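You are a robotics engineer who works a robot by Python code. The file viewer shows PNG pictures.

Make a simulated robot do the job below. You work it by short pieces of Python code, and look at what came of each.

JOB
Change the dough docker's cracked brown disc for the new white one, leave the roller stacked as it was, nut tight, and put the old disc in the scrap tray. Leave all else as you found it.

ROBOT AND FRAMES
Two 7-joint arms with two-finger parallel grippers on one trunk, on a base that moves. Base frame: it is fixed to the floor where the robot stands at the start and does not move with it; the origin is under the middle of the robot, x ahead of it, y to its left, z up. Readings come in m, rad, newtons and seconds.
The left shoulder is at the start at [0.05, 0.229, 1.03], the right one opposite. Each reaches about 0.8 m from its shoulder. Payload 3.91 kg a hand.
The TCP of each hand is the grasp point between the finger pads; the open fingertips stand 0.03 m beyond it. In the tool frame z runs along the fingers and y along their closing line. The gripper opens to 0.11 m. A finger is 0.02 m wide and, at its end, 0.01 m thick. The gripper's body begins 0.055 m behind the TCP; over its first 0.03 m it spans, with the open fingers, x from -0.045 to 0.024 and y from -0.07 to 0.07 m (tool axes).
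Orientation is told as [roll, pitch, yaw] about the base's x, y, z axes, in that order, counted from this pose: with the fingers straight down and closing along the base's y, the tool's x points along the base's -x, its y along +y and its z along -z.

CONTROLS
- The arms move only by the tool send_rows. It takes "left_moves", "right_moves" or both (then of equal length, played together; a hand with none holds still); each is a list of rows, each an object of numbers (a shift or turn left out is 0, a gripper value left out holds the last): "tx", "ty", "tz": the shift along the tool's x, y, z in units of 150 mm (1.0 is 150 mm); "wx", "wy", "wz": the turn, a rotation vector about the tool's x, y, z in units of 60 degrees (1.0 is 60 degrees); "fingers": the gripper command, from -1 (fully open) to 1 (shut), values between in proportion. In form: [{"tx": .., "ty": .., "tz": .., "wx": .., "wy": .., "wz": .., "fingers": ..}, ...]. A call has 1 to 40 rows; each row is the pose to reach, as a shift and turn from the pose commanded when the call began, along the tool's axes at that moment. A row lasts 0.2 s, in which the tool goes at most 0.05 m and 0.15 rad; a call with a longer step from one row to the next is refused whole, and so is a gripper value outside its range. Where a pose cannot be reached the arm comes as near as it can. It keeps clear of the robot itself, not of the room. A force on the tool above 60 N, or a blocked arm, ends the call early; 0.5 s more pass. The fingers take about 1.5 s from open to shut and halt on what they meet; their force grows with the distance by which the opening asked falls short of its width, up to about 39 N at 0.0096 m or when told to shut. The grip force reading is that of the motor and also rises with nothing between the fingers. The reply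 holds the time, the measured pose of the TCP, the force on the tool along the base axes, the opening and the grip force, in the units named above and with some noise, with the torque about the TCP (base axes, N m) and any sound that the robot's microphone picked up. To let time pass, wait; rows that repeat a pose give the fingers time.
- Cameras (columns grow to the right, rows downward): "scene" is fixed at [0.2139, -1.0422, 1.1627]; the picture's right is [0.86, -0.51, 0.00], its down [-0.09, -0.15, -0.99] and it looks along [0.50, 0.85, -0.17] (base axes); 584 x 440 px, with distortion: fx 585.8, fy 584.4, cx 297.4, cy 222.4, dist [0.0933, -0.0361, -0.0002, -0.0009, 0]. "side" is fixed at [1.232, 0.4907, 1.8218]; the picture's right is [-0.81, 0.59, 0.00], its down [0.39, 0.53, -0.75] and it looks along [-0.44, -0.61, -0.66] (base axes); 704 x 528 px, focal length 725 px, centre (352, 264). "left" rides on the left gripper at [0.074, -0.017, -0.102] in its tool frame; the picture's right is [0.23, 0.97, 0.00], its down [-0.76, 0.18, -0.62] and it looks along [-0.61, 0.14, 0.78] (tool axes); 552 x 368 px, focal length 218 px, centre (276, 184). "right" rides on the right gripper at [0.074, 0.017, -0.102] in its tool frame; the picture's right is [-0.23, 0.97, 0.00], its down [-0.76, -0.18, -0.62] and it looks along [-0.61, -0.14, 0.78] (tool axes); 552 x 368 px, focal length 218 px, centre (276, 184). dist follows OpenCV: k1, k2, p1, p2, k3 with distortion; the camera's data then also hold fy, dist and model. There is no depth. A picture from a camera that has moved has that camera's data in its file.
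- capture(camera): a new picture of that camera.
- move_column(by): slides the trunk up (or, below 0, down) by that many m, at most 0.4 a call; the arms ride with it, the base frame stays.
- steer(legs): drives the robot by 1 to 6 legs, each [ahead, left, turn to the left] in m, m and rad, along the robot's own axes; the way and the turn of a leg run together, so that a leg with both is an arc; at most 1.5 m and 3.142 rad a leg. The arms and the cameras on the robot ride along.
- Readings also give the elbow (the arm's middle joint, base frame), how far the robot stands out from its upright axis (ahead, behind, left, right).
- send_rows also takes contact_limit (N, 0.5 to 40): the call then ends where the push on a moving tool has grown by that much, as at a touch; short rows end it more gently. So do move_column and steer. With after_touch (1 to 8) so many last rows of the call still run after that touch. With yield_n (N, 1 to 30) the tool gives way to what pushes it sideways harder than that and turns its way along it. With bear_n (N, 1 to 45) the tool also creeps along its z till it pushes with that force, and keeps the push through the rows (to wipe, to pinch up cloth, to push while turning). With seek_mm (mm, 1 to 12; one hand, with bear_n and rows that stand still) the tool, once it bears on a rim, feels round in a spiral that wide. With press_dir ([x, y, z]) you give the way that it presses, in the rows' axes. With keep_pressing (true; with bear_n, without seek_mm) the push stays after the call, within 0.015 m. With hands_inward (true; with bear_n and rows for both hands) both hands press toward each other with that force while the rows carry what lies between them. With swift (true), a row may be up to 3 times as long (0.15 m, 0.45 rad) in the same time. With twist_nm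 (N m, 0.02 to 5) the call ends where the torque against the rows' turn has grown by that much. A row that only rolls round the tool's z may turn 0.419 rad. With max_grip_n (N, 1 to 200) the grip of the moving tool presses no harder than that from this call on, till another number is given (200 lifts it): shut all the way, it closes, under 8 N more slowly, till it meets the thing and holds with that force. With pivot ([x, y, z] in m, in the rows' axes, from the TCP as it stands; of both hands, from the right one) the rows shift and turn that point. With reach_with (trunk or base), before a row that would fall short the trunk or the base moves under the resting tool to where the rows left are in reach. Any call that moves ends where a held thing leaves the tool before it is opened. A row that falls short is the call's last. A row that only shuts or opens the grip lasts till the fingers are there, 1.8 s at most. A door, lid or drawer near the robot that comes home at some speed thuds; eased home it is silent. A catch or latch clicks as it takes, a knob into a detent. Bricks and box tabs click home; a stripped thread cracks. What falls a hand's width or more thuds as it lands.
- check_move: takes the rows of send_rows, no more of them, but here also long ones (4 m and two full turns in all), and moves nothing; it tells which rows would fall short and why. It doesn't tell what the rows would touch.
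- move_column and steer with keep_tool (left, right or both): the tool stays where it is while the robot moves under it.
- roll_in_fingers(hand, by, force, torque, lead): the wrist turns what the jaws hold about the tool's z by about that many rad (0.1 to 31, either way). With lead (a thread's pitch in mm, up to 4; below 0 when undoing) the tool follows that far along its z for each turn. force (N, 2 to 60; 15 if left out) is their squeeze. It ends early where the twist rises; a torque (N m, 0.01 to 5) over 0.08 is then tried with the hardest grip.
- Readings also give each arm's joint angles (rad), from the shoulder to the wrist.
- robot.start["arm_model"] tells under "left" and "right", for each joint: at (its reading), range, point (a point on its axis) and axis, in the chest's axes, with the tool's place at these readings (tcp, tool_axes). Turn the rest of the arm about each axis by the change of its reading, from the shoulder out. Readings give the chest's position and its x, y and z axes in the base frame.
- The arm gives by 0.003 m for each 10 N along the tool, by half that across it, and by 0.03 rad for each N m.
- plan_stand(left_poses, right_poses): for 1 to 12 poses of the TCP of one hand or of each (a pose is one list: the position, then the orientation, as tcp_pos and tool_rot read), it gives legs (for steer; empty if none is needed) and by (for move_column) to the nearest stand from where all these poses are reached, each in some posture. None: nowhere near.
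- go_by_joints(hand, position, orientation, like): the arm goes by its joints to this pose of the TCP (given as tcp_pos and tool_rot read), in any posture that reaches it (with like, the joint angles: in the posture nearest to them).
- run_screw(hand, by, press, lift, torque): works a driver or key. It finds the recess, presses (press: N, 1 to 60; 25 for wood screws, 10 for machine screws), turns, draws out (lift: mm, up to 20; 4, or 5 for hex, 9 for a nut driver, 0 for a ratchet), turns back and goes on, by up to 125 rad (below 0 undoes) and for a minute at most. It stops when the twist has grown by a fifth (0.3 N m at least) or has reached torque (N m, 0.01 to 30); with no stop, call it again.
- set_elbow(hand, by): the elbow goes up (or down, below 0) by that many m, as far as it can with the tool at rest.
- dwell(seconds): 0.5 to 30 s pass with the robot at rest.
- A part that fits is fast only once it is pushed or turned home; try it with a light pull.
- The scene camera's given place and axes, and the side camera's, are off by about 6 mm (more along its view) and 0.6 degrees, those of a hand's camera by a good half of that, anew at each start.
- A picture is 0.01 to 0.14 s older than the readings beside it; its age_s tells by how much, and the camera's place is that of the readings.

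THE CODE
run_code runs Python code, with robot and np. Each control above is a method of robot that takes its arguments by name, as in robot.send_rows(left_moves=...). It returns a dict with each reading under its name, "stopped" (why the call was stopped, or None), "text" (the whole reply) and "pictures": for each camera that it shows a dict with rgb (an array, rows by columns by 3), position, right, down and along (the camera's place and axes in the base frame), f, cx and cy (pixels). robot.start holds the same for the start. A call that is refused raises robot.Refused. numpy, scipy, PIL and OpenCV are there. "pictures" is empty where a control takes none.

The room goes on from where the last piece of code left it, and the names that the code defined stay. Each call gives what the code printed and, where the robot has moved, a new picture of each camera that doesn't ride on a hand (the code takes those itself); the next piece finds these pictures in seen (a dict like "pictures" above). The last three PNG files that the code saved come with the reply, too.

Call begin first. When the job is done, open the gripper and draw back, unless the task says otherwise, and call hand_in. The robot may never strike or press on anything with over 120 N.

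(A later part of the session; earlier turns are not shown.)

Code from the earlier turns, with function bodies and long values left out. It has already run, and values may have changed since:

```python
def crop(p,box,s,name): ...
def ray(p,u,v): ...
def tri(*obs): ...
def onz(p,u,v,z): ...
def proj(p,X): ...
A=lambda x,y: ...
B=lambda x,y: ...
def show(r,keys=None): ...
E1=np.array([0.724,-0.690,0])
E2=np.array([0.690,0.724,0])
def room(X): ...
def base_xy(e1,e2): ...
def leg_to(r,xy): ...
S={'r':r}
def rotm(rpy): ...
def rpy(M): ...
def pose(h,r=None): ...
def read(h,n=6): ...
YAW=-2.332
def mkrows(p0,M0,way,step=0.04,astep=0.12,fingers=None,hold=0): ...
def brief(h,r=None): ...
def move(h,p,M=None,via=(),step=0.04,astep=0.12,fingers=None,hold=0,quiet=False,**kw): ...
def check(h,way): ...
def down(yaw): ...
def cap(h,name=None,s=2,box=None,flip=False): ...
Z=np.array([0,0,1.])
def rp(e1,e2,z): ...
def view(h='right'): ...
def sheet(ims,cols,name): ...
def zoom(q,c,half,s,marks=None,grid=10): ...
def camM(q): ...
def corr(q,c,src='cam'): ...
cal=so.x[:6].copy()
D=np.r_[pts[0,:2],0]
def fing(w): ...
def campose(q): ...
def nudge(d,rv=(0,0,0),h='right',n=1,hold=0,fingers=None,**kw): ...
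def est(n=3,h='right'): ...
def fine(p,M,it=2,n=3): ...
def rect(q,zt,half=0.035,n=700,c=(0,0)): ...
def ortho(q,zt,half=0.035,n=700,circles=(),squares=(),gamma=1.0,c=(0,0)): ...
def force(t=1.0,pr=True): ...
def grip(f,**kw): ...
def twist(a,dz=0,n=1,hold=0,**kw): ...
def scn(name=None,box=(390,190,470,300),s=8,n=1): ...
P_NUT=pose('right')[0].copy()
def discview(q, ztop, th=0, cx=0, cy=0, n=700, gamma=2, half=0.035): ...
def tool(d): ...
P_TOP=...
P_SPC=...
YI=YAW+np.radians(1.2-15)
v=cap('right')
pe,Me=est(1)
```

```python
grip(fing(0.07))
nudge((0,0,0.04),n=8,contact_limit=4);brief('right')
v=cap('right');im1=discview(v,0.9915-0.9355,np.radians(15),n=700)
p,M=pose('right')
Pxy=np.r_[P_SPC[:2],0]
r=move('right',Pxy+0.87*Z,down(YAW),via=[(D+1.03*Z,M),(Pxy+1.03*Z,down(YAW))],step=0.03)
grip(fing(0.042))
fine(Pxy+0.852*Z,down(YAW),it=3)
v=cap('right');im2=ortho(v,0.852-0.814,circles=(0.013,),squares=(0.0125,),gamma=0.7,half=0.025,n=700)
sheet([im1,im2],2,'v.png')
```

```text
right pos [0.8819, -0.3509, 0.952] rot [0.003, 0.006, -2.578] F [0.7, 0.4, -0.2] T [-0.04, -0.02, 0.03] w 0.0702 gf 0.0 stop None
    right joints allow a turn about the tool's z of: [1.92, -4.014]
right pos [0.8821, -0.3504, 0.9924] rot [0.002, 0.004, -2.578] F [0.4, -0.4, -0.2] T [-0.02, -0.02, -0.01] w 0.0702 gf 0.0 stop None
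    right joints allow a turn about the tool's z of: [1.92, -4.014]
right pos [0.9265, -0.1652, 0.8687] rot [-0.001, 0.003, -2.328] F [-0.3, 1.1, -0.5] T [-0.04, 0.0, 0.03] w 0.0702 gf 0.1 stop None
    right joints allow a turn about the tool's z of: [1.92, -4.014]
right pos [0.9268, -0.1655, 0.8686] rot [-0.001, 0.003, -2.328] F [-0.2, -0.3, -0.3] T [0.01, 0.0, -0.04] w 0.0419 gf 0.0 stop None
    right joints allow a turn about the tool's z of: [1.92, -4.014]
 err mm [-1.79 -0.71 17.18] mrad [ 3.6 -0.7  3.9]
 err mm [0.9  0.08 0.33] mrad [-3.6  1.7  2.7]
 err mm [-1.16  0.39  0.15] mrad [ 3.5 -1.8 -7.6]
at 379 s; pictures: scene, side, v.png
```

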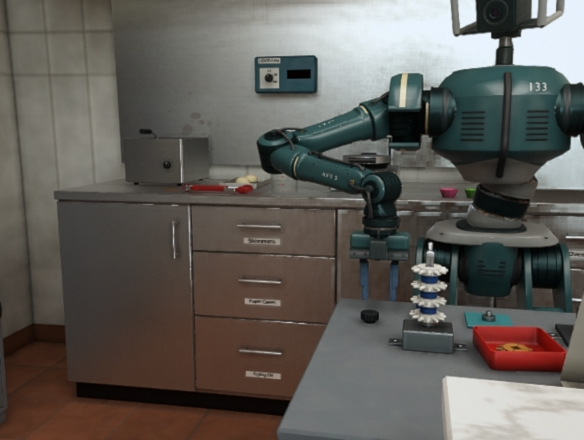

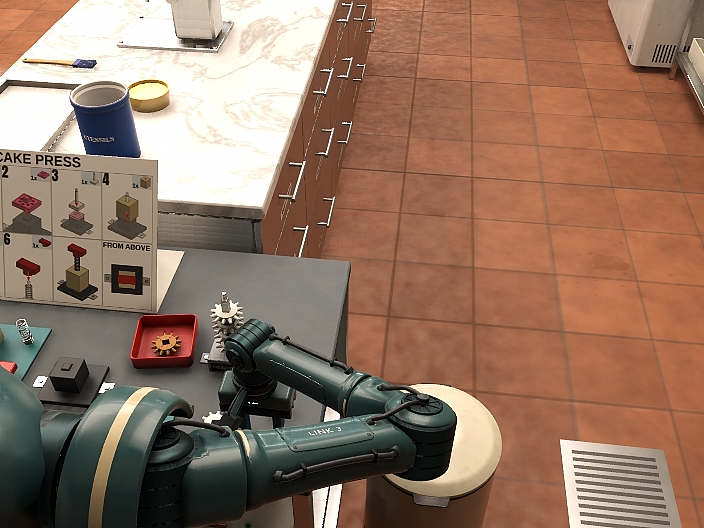

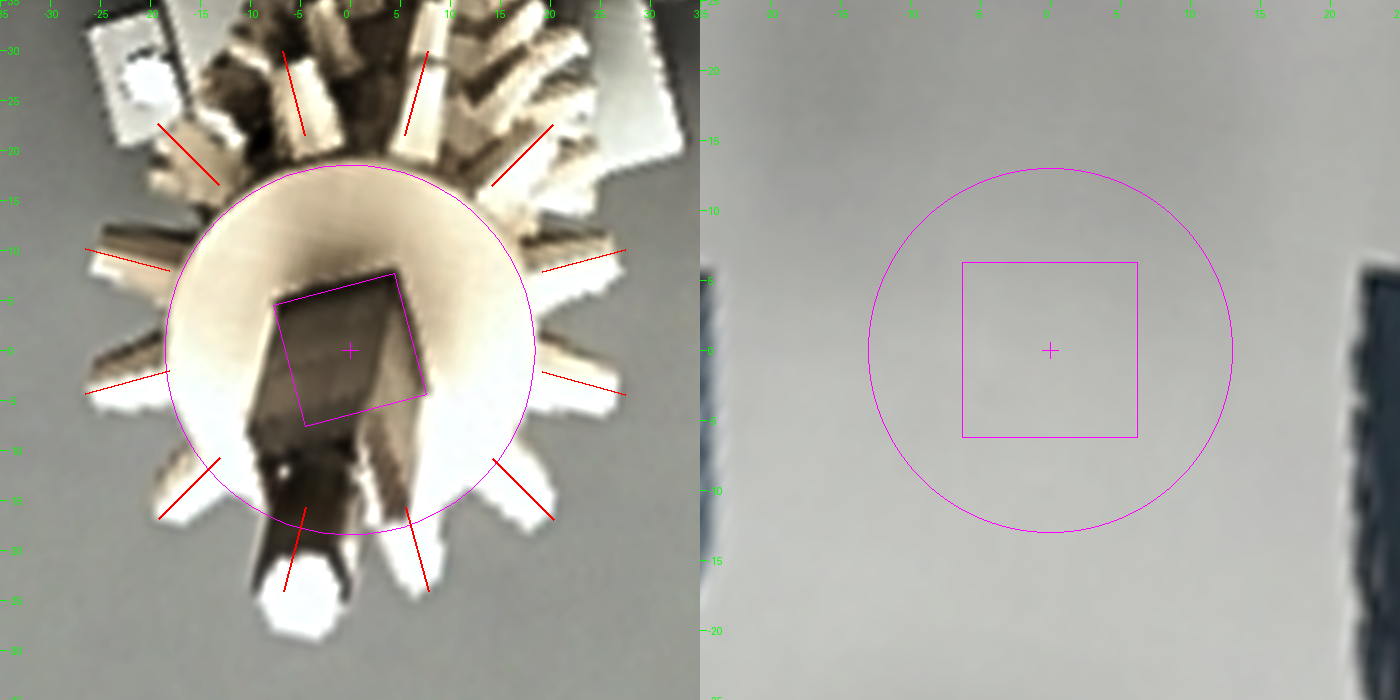

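```python
print(S['r']['text'])
cap('right','right.png');cap('left','left.png')
crop(seen['scene'],(300,220,480,380),6,'a.png')
```

```text
time: 379.2
left_tcp_pos: [1.322, -0.5401, 1.1991]
left_tool_rot: [0.004, 0.0, -2.332]
left_contact_force: [0.0, -0.7, 0.1]
left_ft_torque: [0.02, 0.01, -0.01]
left_gripper_width: 0.11
left_finger_force: 0.1
left_joint angles: [2.187, 1.15, -1.623, 1.932, 2.002, -1.951, 0.866]
left_elbow: [1.5976, -0.5374, 1.2724]
right_tcp_pos: [0.9275, -0.1661, 0.8531]
right_tool_rot: [0.0, -0.005, -2.33]
right_contact_force: [-0.5, -0.3, -0.7]
right_ft_torque: [-0.01, 0.0, -0.01]
right_gripper_width: 0.0419
right_finger_force: 0.1
right_joint angles: [1.049, 1.023, -1.464, 2.058, 1.168, -1.398, 1.042]
right_elbow: [0.8619, 0.1247, 1.1004]
right joints allow a turn about the tool's z of: [2.443, -4.014]
trunk travel left (down, up): [-0.408, 0.095]
robot x, y, heading: [1.3519, -0.066, -2.339]
stands out: [0.414, 0.295, 0.567, 0.546]
chest position: [1.3539, -0.0652, 1.1881]
chest axes: [[-0.6969, -0.7172, 0.0], [0.7172, -0.6969, 0.0], [0.0, 0.0, 1.0]]
stops so far: 1
at 379 s; pictures: right.png, left.png, a.png
```

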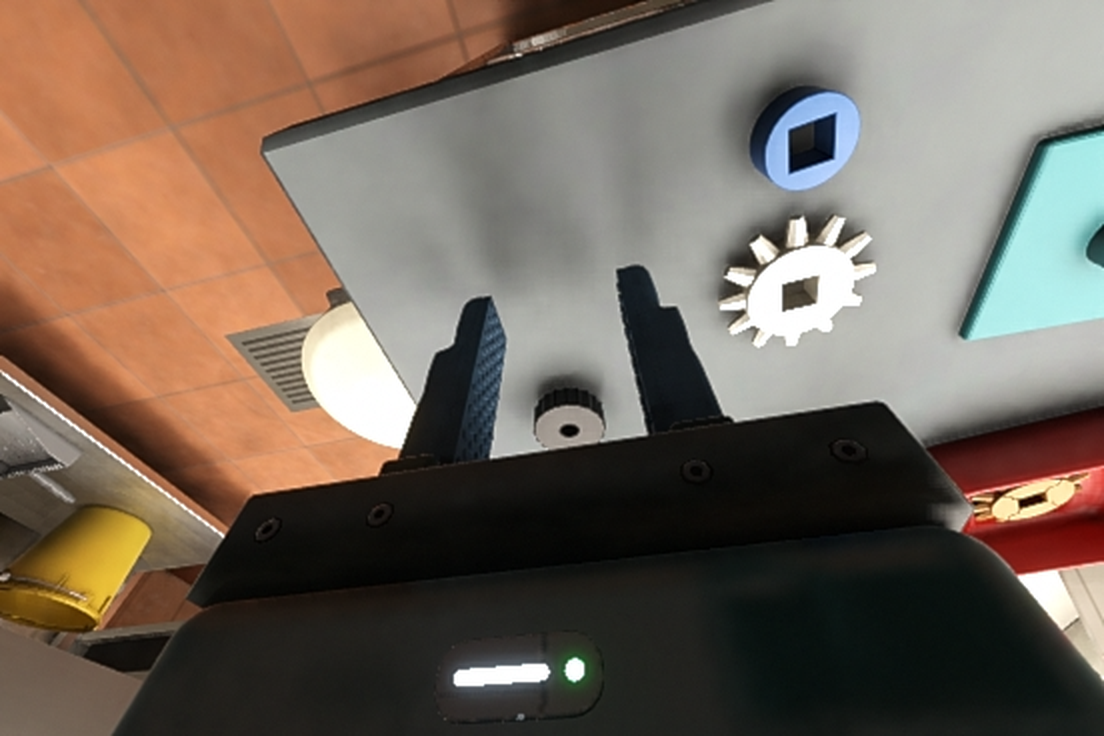

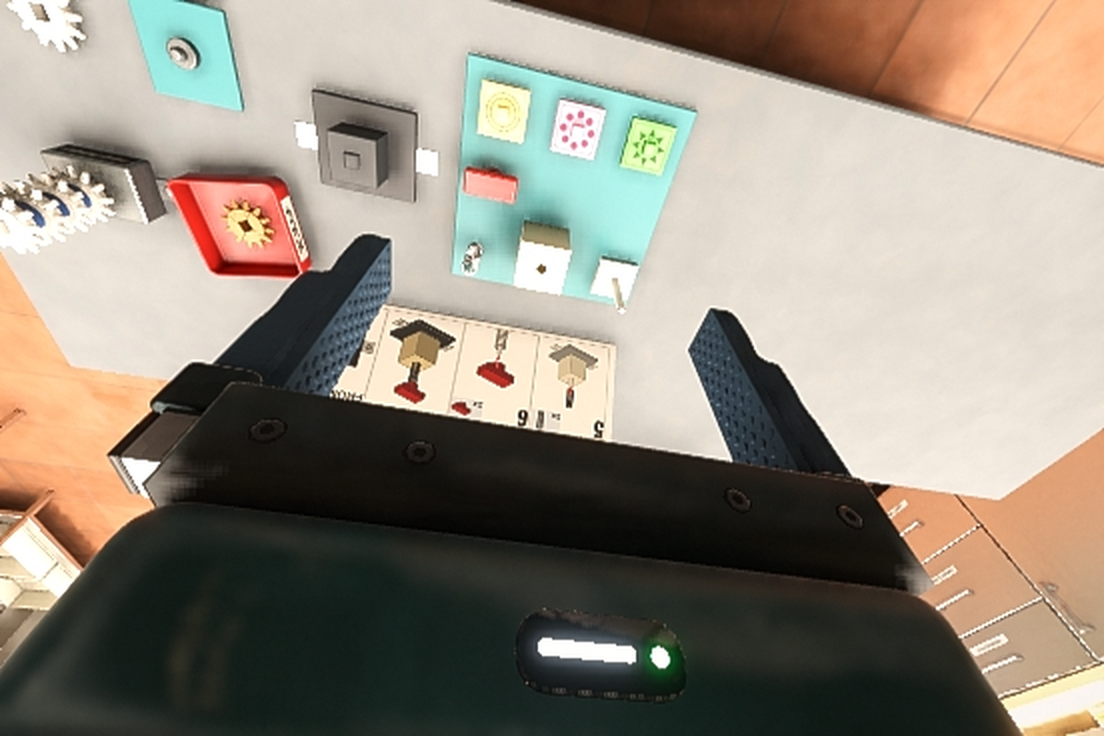

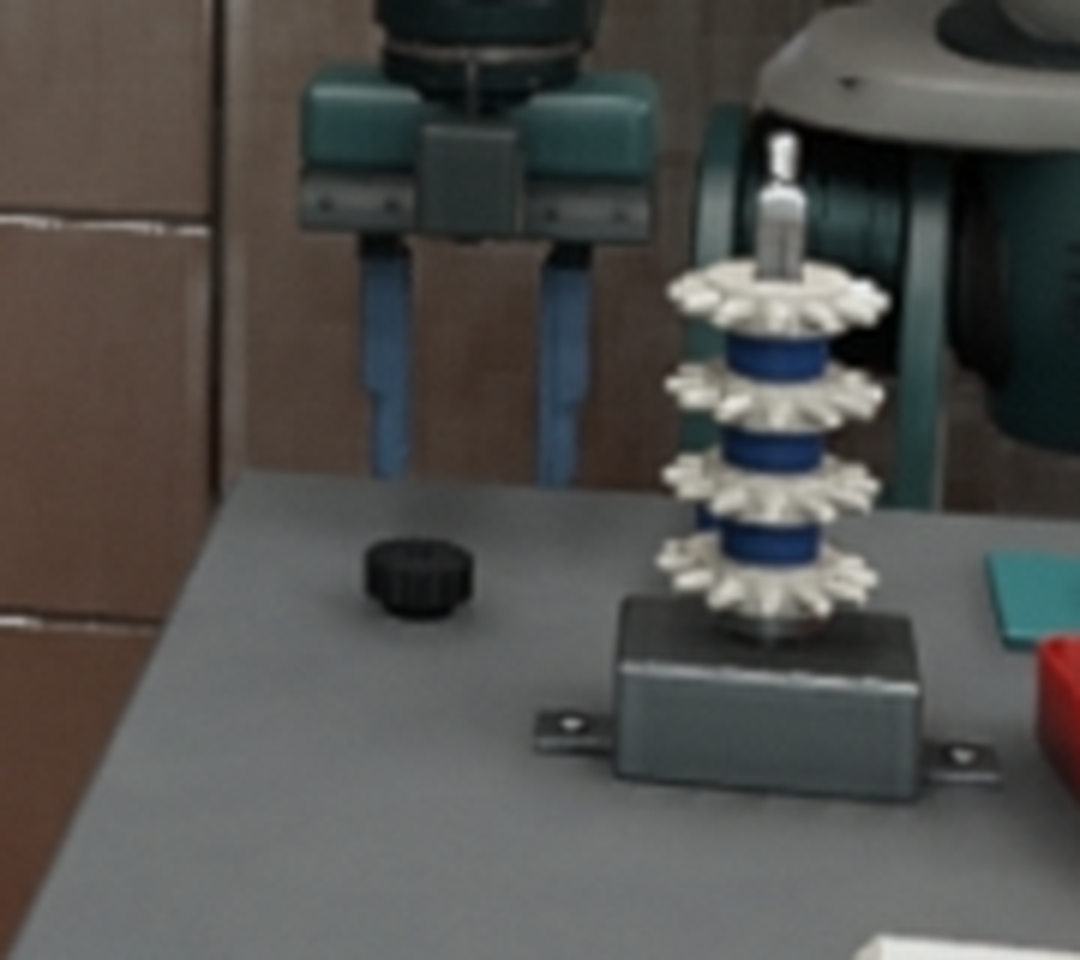

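```python
v=cap('right');vc=corr(v,cal)
Xs=onz(vc,406,70,0.814);Xd=onz(vc,400,146,0.811);Xn=onz(vc,284.5,215,0.816)
print('spacer',room(Xs),'disc',room(Xd),room(P_TOP),'nut',room(Xn),room(P_NUT))
cs=[onz(vc,u/2,w/2,0.814) for u,w in [(789,131),(836,113),(834,158),(789,172)]]
for k in range(4):
    d=cs[(k+1)%4]-cs[k];print(np.linalg.norm(d),np.degrees(np.arctan2(d@E2,d@E1)))
Pxy=np.r_[Xs[:2],0]
p,M=pose('right')
r=move('right',Pxy+0.875*Z,down(YAW),via=[(np.r_[p[:2],0.885],M)],step=0.02)
fine(Pxy+0.856*Z,down(YAW),it=2)
v=cap('right','right.png');ortho(v,0.856-0.814,circles=(0.013,),squares=(0.0125,),gamma=0.7,half=0.04,n=900).save('v.png')
```

```text
spacer [0.869 0.555 0.814] disc [0.874 0.501 0.811] [0.874 0.5   0.83 ] nut [0.776 0.451 0.816] [0.776 0.451 0.833]
0.012590877509281256 8.584483352206249
0.012570405861918389 -82.8704101348707
0.012772367891815095 -174.52102628465866
0.011884186845135073 96.26054112803757
right pos [1.0138, -0.1972, 0.8755] rot [-0.003, 0.003, -2.33] F [-0.3, 0.2, 0.6] T [0.01, -0.01, -0.01] w 0.0419 gf 0.1 stop None
    right joints allow a turn about the tool's z of: [1.745, -4.538]
 err mm [ 0.93  1.19 18.52] mrad [ 3.8 -0.4  2. ]
 err mm [ 0.1  -0.13  0.18] mrad [ 4.1 -0.6  2.5]
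at 384 s; pictures: scene, side, right.png, v.png
```

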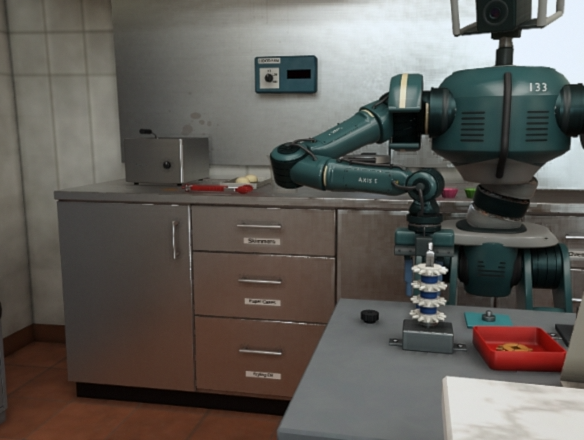

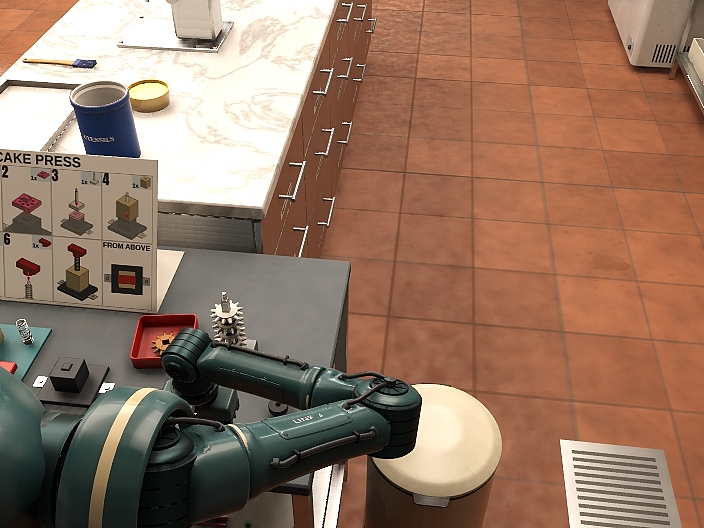

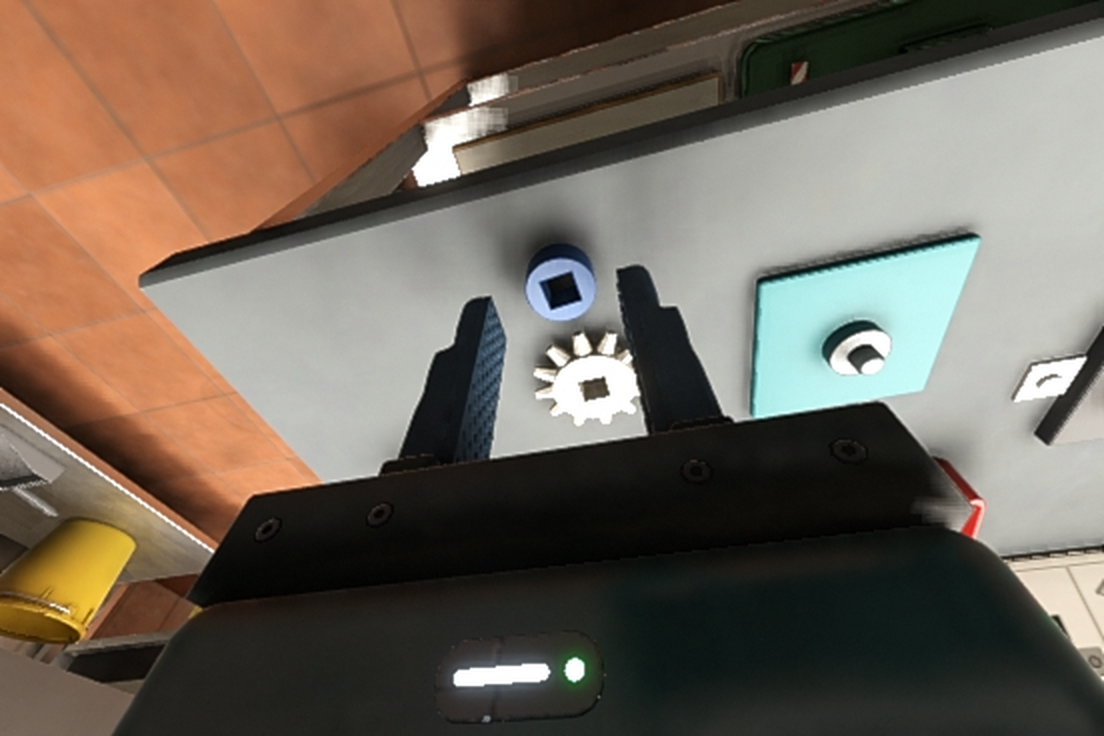

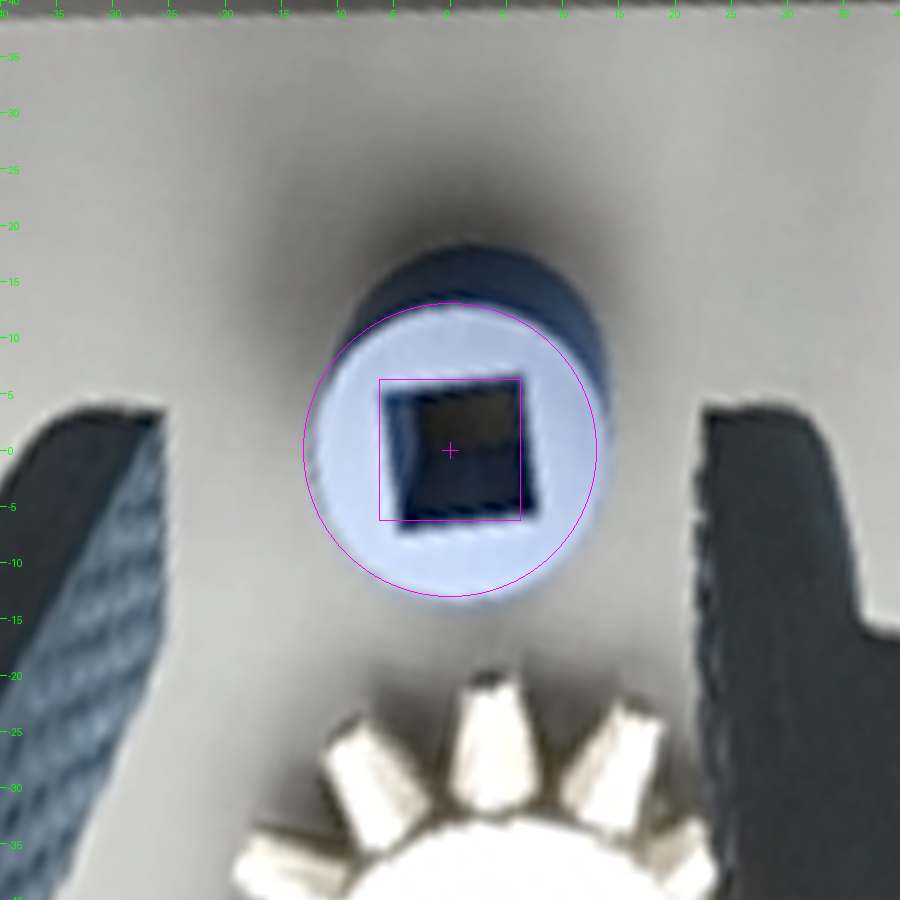

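```python
nudge(tool((-0.0003,0.0009,0)),rv=(0,0,np.radians(7)))
nudge((0,0,-0.024),n=12,contact_limit=3);brief('right')
grip(1,max_grip_n=18)
force()
nudge((0,0,0.03),n=8,contact_limit=6);brief('right')
v=cap('right');ortho(v,0.0175,circles=(0.013,),squares=(0.0125,),gamma=0.7,half=0.02,n=800).save('v.png')
```

```text
right pos [1.0107, -0.1976, 0.8318] rot [0.009, -0.004, -2.216] F [0.4, -0.1, 0.5] T [0.0, 0.04, 0.03] w 0.0419 gf 0.0 stop None
    right joints allow a turn about the tool's z of: [2.269, -4.363]
right pos [1.0108, -0.1977, 0.8317] rot [0.009, -0.003, -2.209] F [0.0, 0.7, 0.9] T [0.01, 0.03, -0.02] w 0.0252 gf 14.6 stop None
    right joints allow a turn about the tool's z of: [2.269, -4.363]
  pos [129.7 153.2 831.7] rot [0.009, -0.003, -2.209] F base [-0.6  0.2  0. ] F tool [-0.2 -0.6 -0. ] T tool [0.01 0.03 0.  ] w 0.0249 gf 19.3
right pos [1.0129, -0.1982, 0.8607] rot [0.009, -0.003, -2.209] F [-0.2, 0.0, -1.6] T [0.01, -0.04, -0.01] w 0.0249 gf 18.8 stop None
    right joints allow a turn about the tool's z of: [2.094, -4.363]
at 392 s; pictures: scene, side, v.png
```

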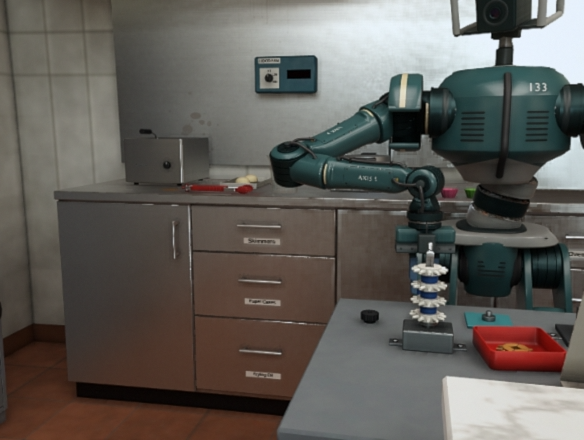

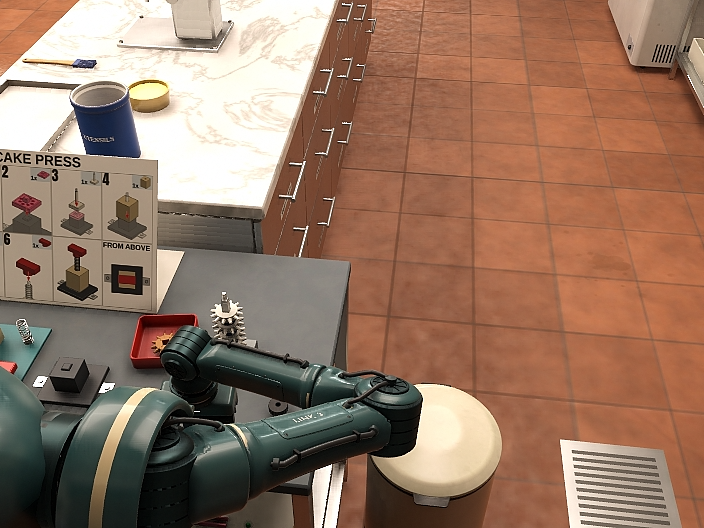

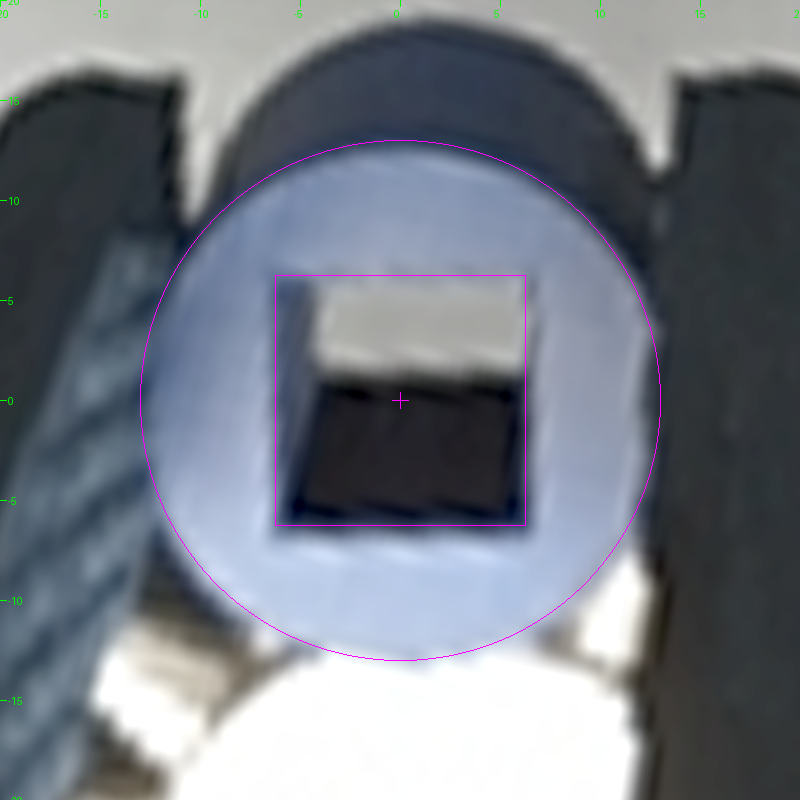

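```python
YS=YAW+np.radians(1.2)
p,M=pose('right')
r=move('right',D+1.02*Z,down(YS),via=[(np.r_[p[:2],1.04],down(YS)),(D+1.04*Z,down(YS))],step=0.03)
fine(D+1.013*Z,down(YS),it=3)
nudge((0,0,-0.020),n=14,contact_limit=3);brief('right')
pe,Me=est(3);print(pe-D,rpy(Me))
v=cap('right');ortho(v,0.0175,circles=(0.004,),half=0.02,gamma=1).save('v.png')
scn('a.png',n=3);
```

```text
right pos [0.8802, -0.3508, 1.0225] rot [-0.009, 0.0, -2.317] F [0.6, -1.0, 0.2] T [-0.02, -0.03, 0.0] w 0.0249 gf 18.7 stop None
    right joints allow a turn about the tool's z of: [2.094, -3.84]
 err mm [-0.95 -0.69  8.44] mrad [ 5.3  5.1 -6.3]
 err mm [-0.61  0.17 -0.68] mrad [ 0.2 -2.3  1.7]
 err mm [ 1.06 -0.63  0.73] mrad [ 0.8 -3.2  2.6]
right pos [0.8802, -0.3498, 0.9929] rot [0.003, -0.007, -2.31] F [0.3, -0.1, 0.4] T [0.01, 0.01, 0.01] w 0.0249 gf 19.1 stop None
    right joints allow a turn about the tool's z of: [2.094, -3.84]
[-8.21708209e-04  1.13534084e-03  9.92197846e-01] [ 0.00378577 -0.00673042 -2.31001972]
at 403 s; pictures: scene, side, v.png, a.png
```

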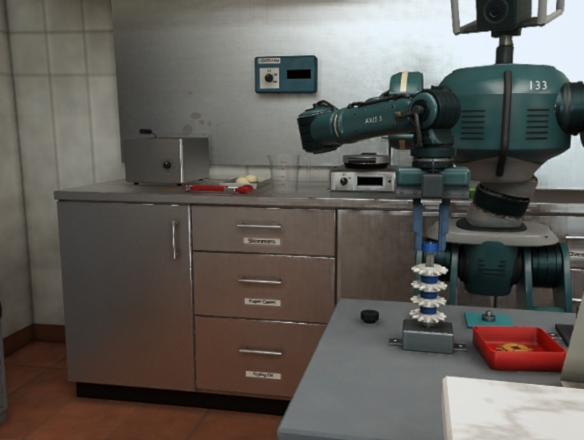

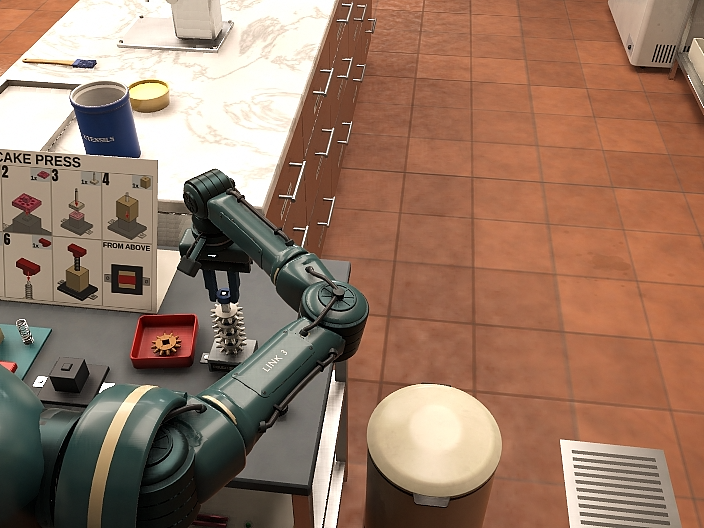

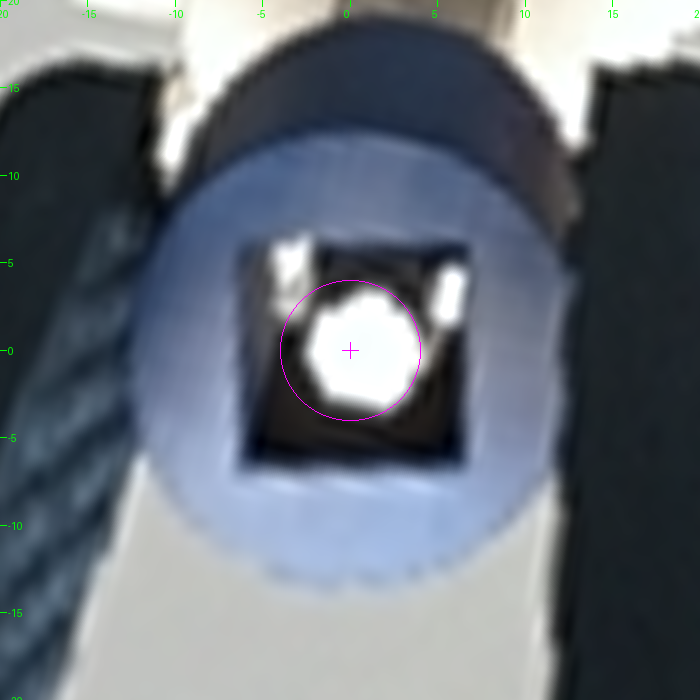

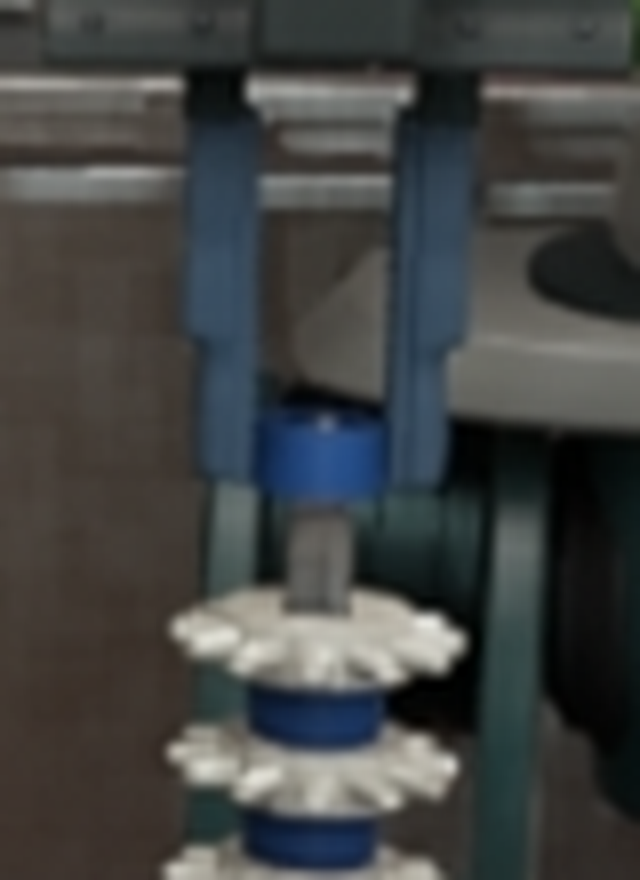

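```python
nudge(tool((0.0001,0.0007,0)))
nudge((0,0,-0.031),n=24,contact_limit=4);brief('right')
force()
scn('a.png',n=3);
```

```text
right pos [0.8813, -0.3499, 0.968] rot [0.006, -0.005, -2.308] F [0.4, 0.3, 0.1] T [0.0, -0.03, 0.01] w 0.0249 gf 18.9 stop stopped in row 23 (right hand): the force on the tool changed by as much as was asked; the commanded pose now lies on the row's line, as far along as the tool got
    right joints allow a turn about the tool's z of: [2.094, -3.84] | stopped in row 23 (right hand): the force on the tool changed by as much as was asked; the commanded pose now lies on the row's line, as far along as the tool got
  pos [2.00e-01 1.00e+00 9.68e+02] rot [0.003, -0.005, -2.309] F base [-0.9 -0.2  0.4] F tool [-0.8 -0.5 -0.4] T tool [0.049 0.009 0.03 ] w 0.0249 gf 19.0
at 410 s; pictures: scene, side, a.png
```

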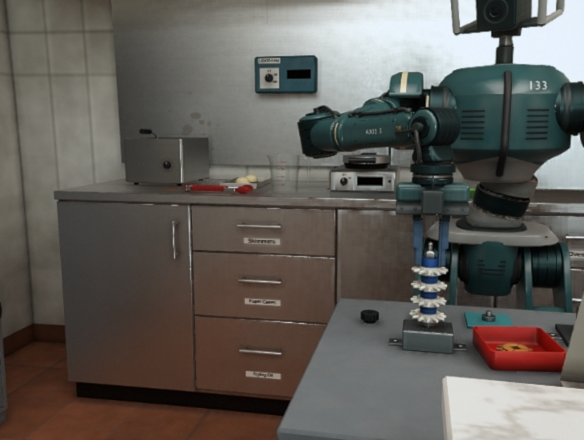

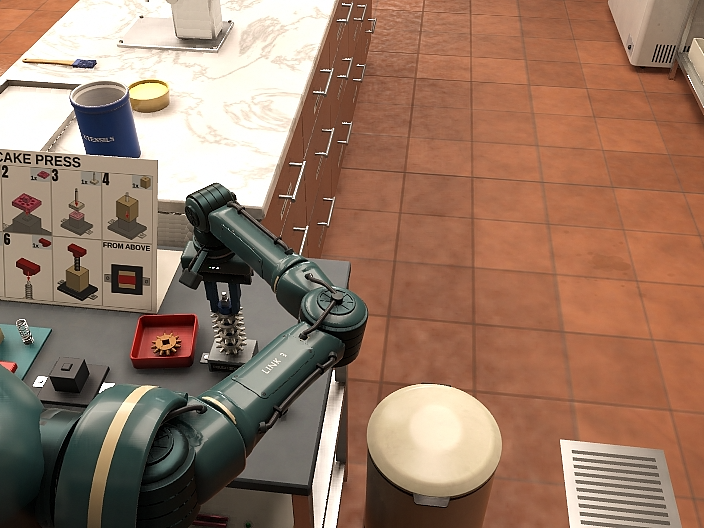

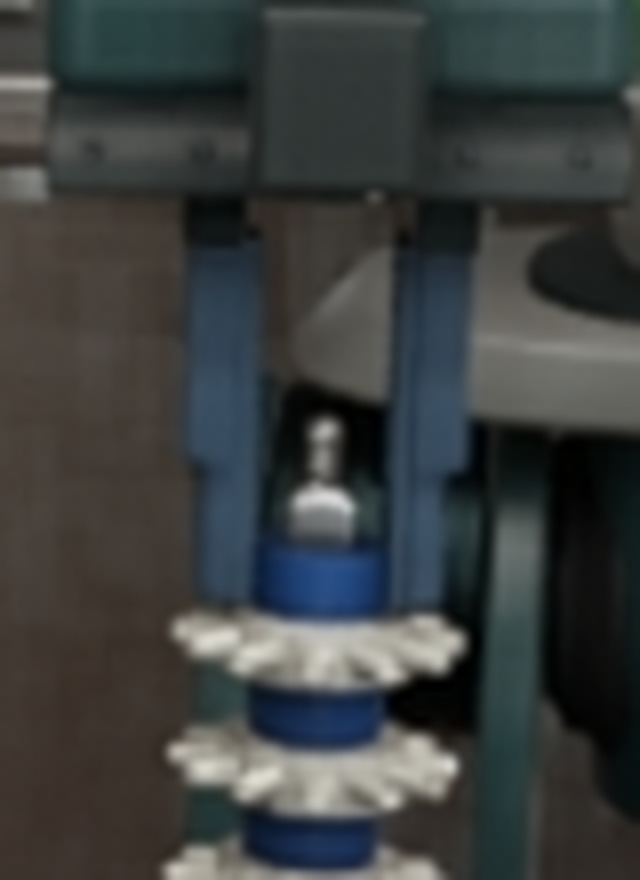

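```python
grip(fing(0.042))
nudge((0,0,0.04),n=8,contact_limit=4);brief('right')
p,M=pose('right')
Pxy=np.r_[P_TOP[:2],0]
r=move('right',Pxy+0.875*Z,down(-2.505),via=[(D+1.03*Z,M),(Pxy+1.03*Z,down(-2.505))],step=0.03)
grip(fing(0.072))
fine(Pxy+0.856*Z,down(-2.505),it=2)
v=cap('right','right.png');discview(v,0.856-0.811,np.radians(15),n=800).save('v.png')
```

```text
right pos [0.8814, -0.3499, 0.968] rot [0.003, -0.005, -2.309] F [0.2, -0.2, -0.2] T [0.03, 0.0, -0.02] w 0.0422 gf 0.0 stop None
    right joints allow a turn about the tool's z of: [2.094, -3.84]
right pos [0.8818, -0.3505, 1.0075] rot [0.002, -0.007, -2.31] F [0.4, 0.8, -0.2] T [-0.01, -0.01, 0.01] w 0.0422 gf 0.0 stop None
    right joints allow a turn about the tool's z of: [2.094, -3.84]
right pos [0.9775, -0.2397, 0.8738] rot [-0.007, 0.005, -2.507] F [-0.1, 0.6, 0.3] T [0.02, 0.0, -0.02] w 0.0422 gf 0.0 stop None
    right joints allow a turn about the tool's z of: [1.92, -4.363]
right pos [0.9786, -0.2403, 0.8748] rot [-0.005, 0.004, -2.506] F [0.1, -0.1, 0.5] T [0.03, 0.0, -0.02] w 0.0723 gf 0.0 stop None
    right joints allow a turn about the tool's z of: [1.92, -4.363]
 err mm [ 0.64  0.19 18.38] mrad [ 8.4 -0.  -2. ]
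 err mm [-0.62 -0.8   0.1 ] mrad [-4.2 -2.9 -2.2]
at 419 s; pictures: scene, side, right.png, v.png
```

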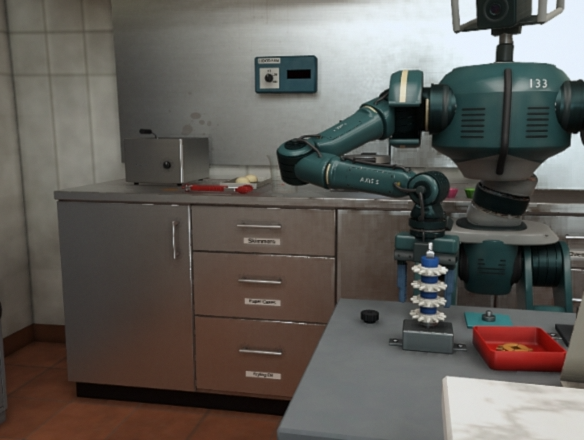

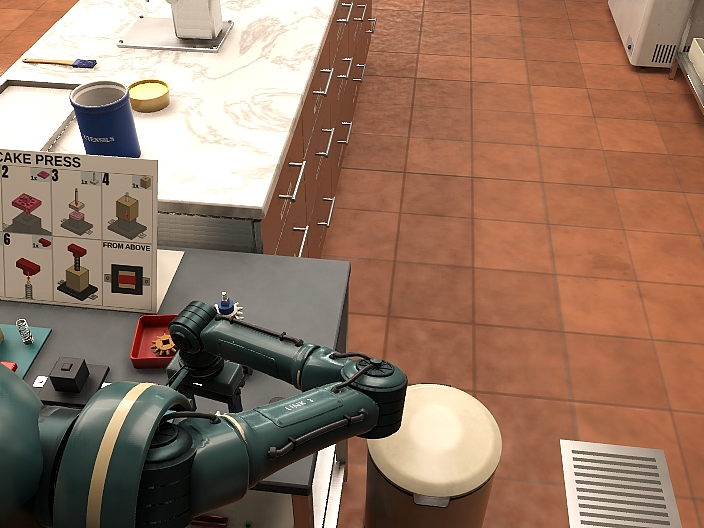

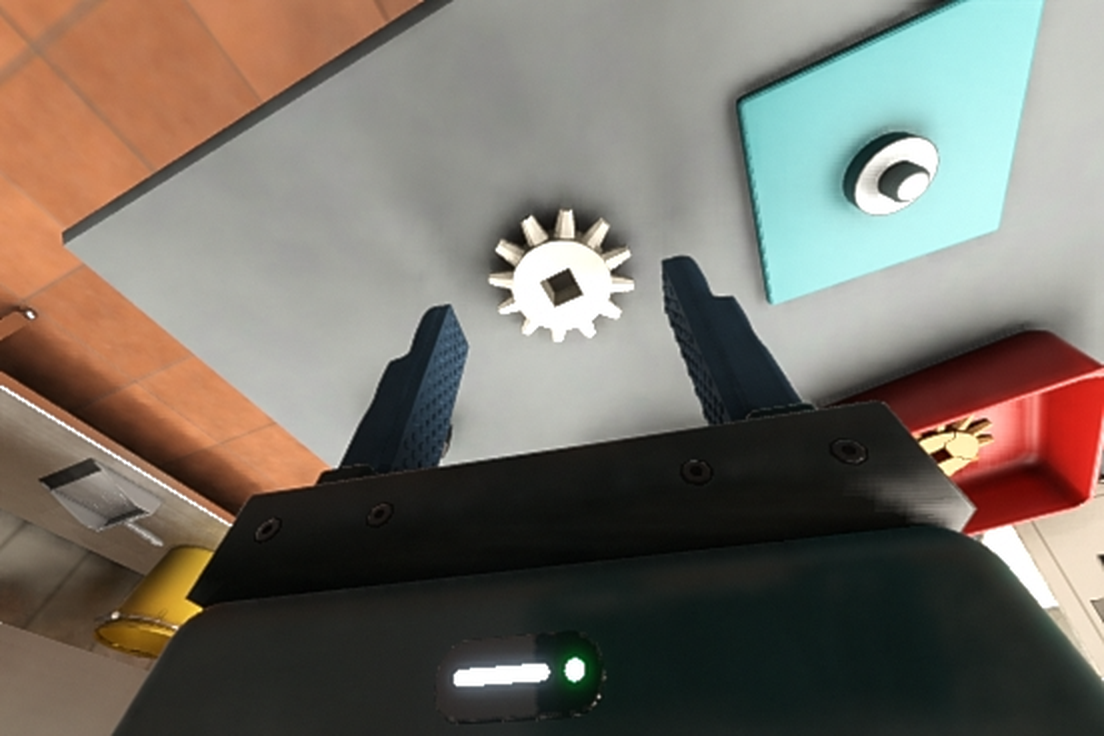

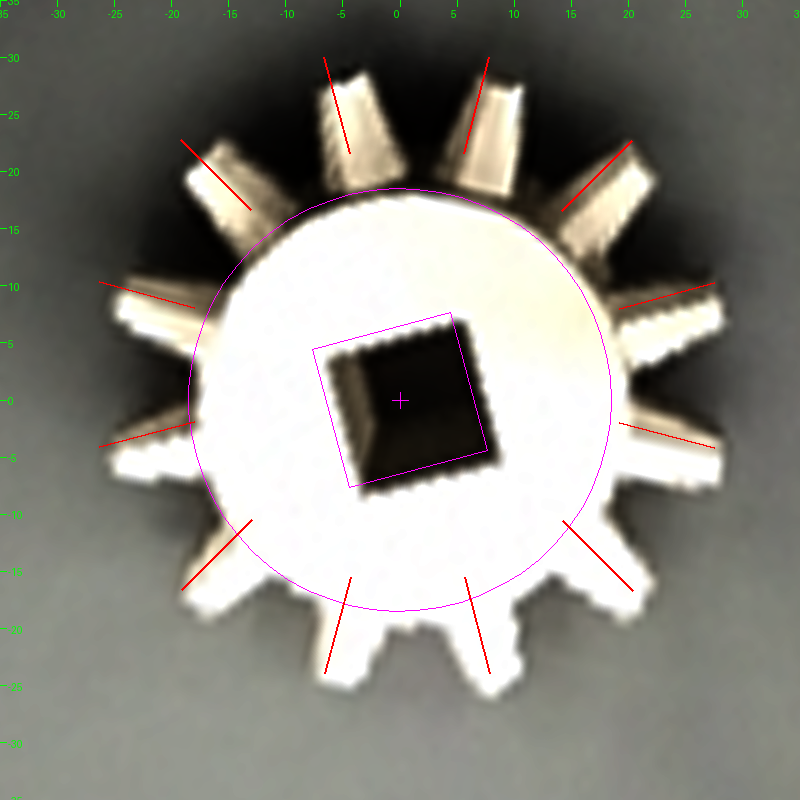

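```python
nudge(tool((-0.0006,0.0012,0)))
nudge((0,0,-0.029),n=20,contact_limit=2.5);brief('right')
nudge((0,0,0.0008))
v=cap('right');im1=discview(v,0.0195,np.radians(15),n=700)
grip(1,max_grip_n=18)
force()
nudge((0,0,0.03),n=8,contact_limit=6);brief('right')
v=cap('right');im2=discview(v,0.0195,np.radians(15),n=700)
sheet([im1,im2],2,'v.png')
```

```text
right pos [0.9777, -0.242, 0.829] rot [-0.001, -0.002, -2.505] F [0.3, -0.1, -0.1] T [0.04, -0.04, 0.03] w 0.0723 gf 0.1 stop stopped in row 20 (right hand): the force on the tool changed by as much as was asked; the commanded pose now lies on the row's line, as far along as the tool got
    right joints allow a turn about the tool's z of: [2.269, -4.538] | stopped in row 20 (right hand): the force on the tool changed by as much as was asked; the commanded pose now lies on the row's line, as far along as the tool got
right pos [0.9782, -0.2416, 0.8307] rot [-0.001, -0.003, -2.505] F [0.0, -0.1, 0.8] T [-0.03, 0.0, 0.03] w 0.0543 gf 15.1 stop None
    right joints allow a turn about the tool's z of: [2.269, -4.538]
  pos [ 97.1 109.3 830.7] rot [-0.001, -0.003, -2.505] F base [-0.5  0.  -0.1] F tool [-0.4 -0.3  0.1] T tool [0.01 0.02 0.01] w 0.0543 gf 15.4
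right pos [0.9779, -0.2413, 0.8599] rot [-0.001, -0.003, -2.505] F [-0.4, 0.9, 0.4] T [-0.02, 0.02, 0.0] w 0.0543 gf 15.2 stop None
    right joints allow a turn about the tool's z of: [1.92, -4.538]
at 429 s; pictures: scene, side, v.png
```

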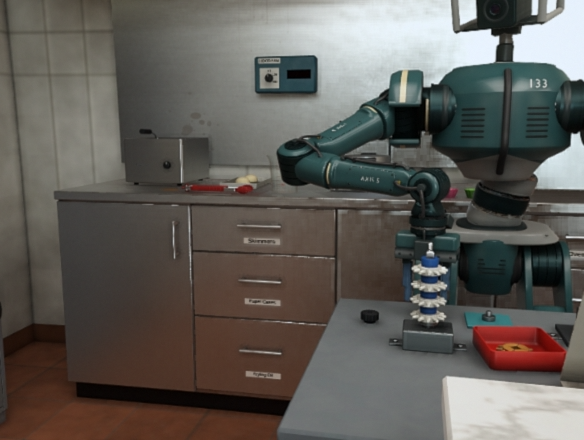

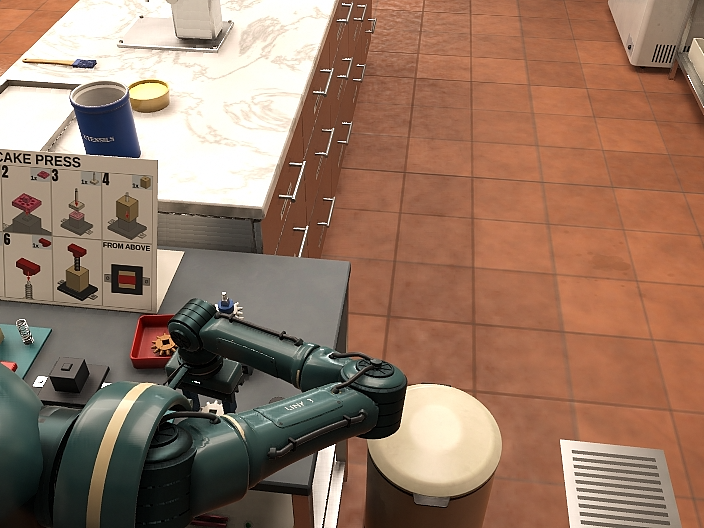

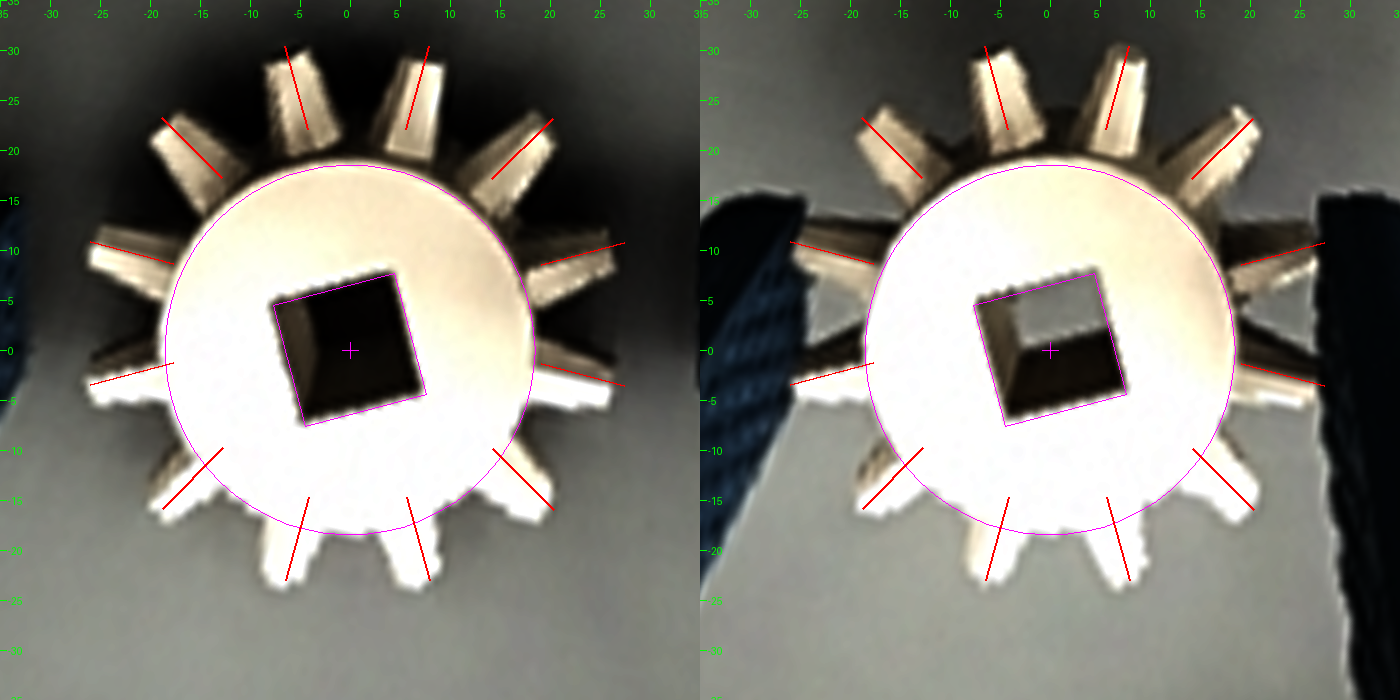

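```python
p,M=pose('right')
r=move('right',D+1.02*Z,down(YI),via=[(np.r_[p[:2],1.04],down(YI)),(D+1.04*Z,down(YI))],step=0.03)
fine(D+1.012*Z,down(YI),it=3)
nudge((0,0,-0.018),n=14,contact_limit=3);brief('right')
pe,Me=est(3);print(pe-D,rpy(Me))
v=cap('right');ortho(v,0.0195,circles=(0.004,),half=0.02,gamma=1.3).save('v.png')
scn('a.png',n=3);
```

```text
right pos [0.8808, -0.3499, 1.0193] rot [-0.002, -0.003, -2.569] F [0.1, 0.4, -0.2] T [0.0, -0.01, 0.02] w 0.0543 gf 15.5 stop None
    right joints allow a turn about the tool's z of: [1.92, -4.014]
 err mm [ 0.07 -0.74  8.05] mrad [-1.1  3.4  4.1]
 err mm [-0.5   0.26  0.35] mrad [ 0.7 -3.6 -2. ]
 err mm [-0.31  0.35  0.31] mrad [ 0.9 -3.2 -1.5]
right pos [0.8824, -0.3501, 0.9949] rot [0.002, 0.003, -2.575] F [-0.4, -0.1, -0.5] T [0.01, -0.02, -0.03] w 0.0543 gf 15.6 stop None
    right joints allow a turn about the tool's z of: [1.92, -4.014]
[ 8.34499291e-04 -5.91555420e-05  9.93784396e-01] [ 1.69610367e-03  3.20408255e-03 -2.57350322e+00]
at 440 s; pictures: scene, side, v.png, a.png
```

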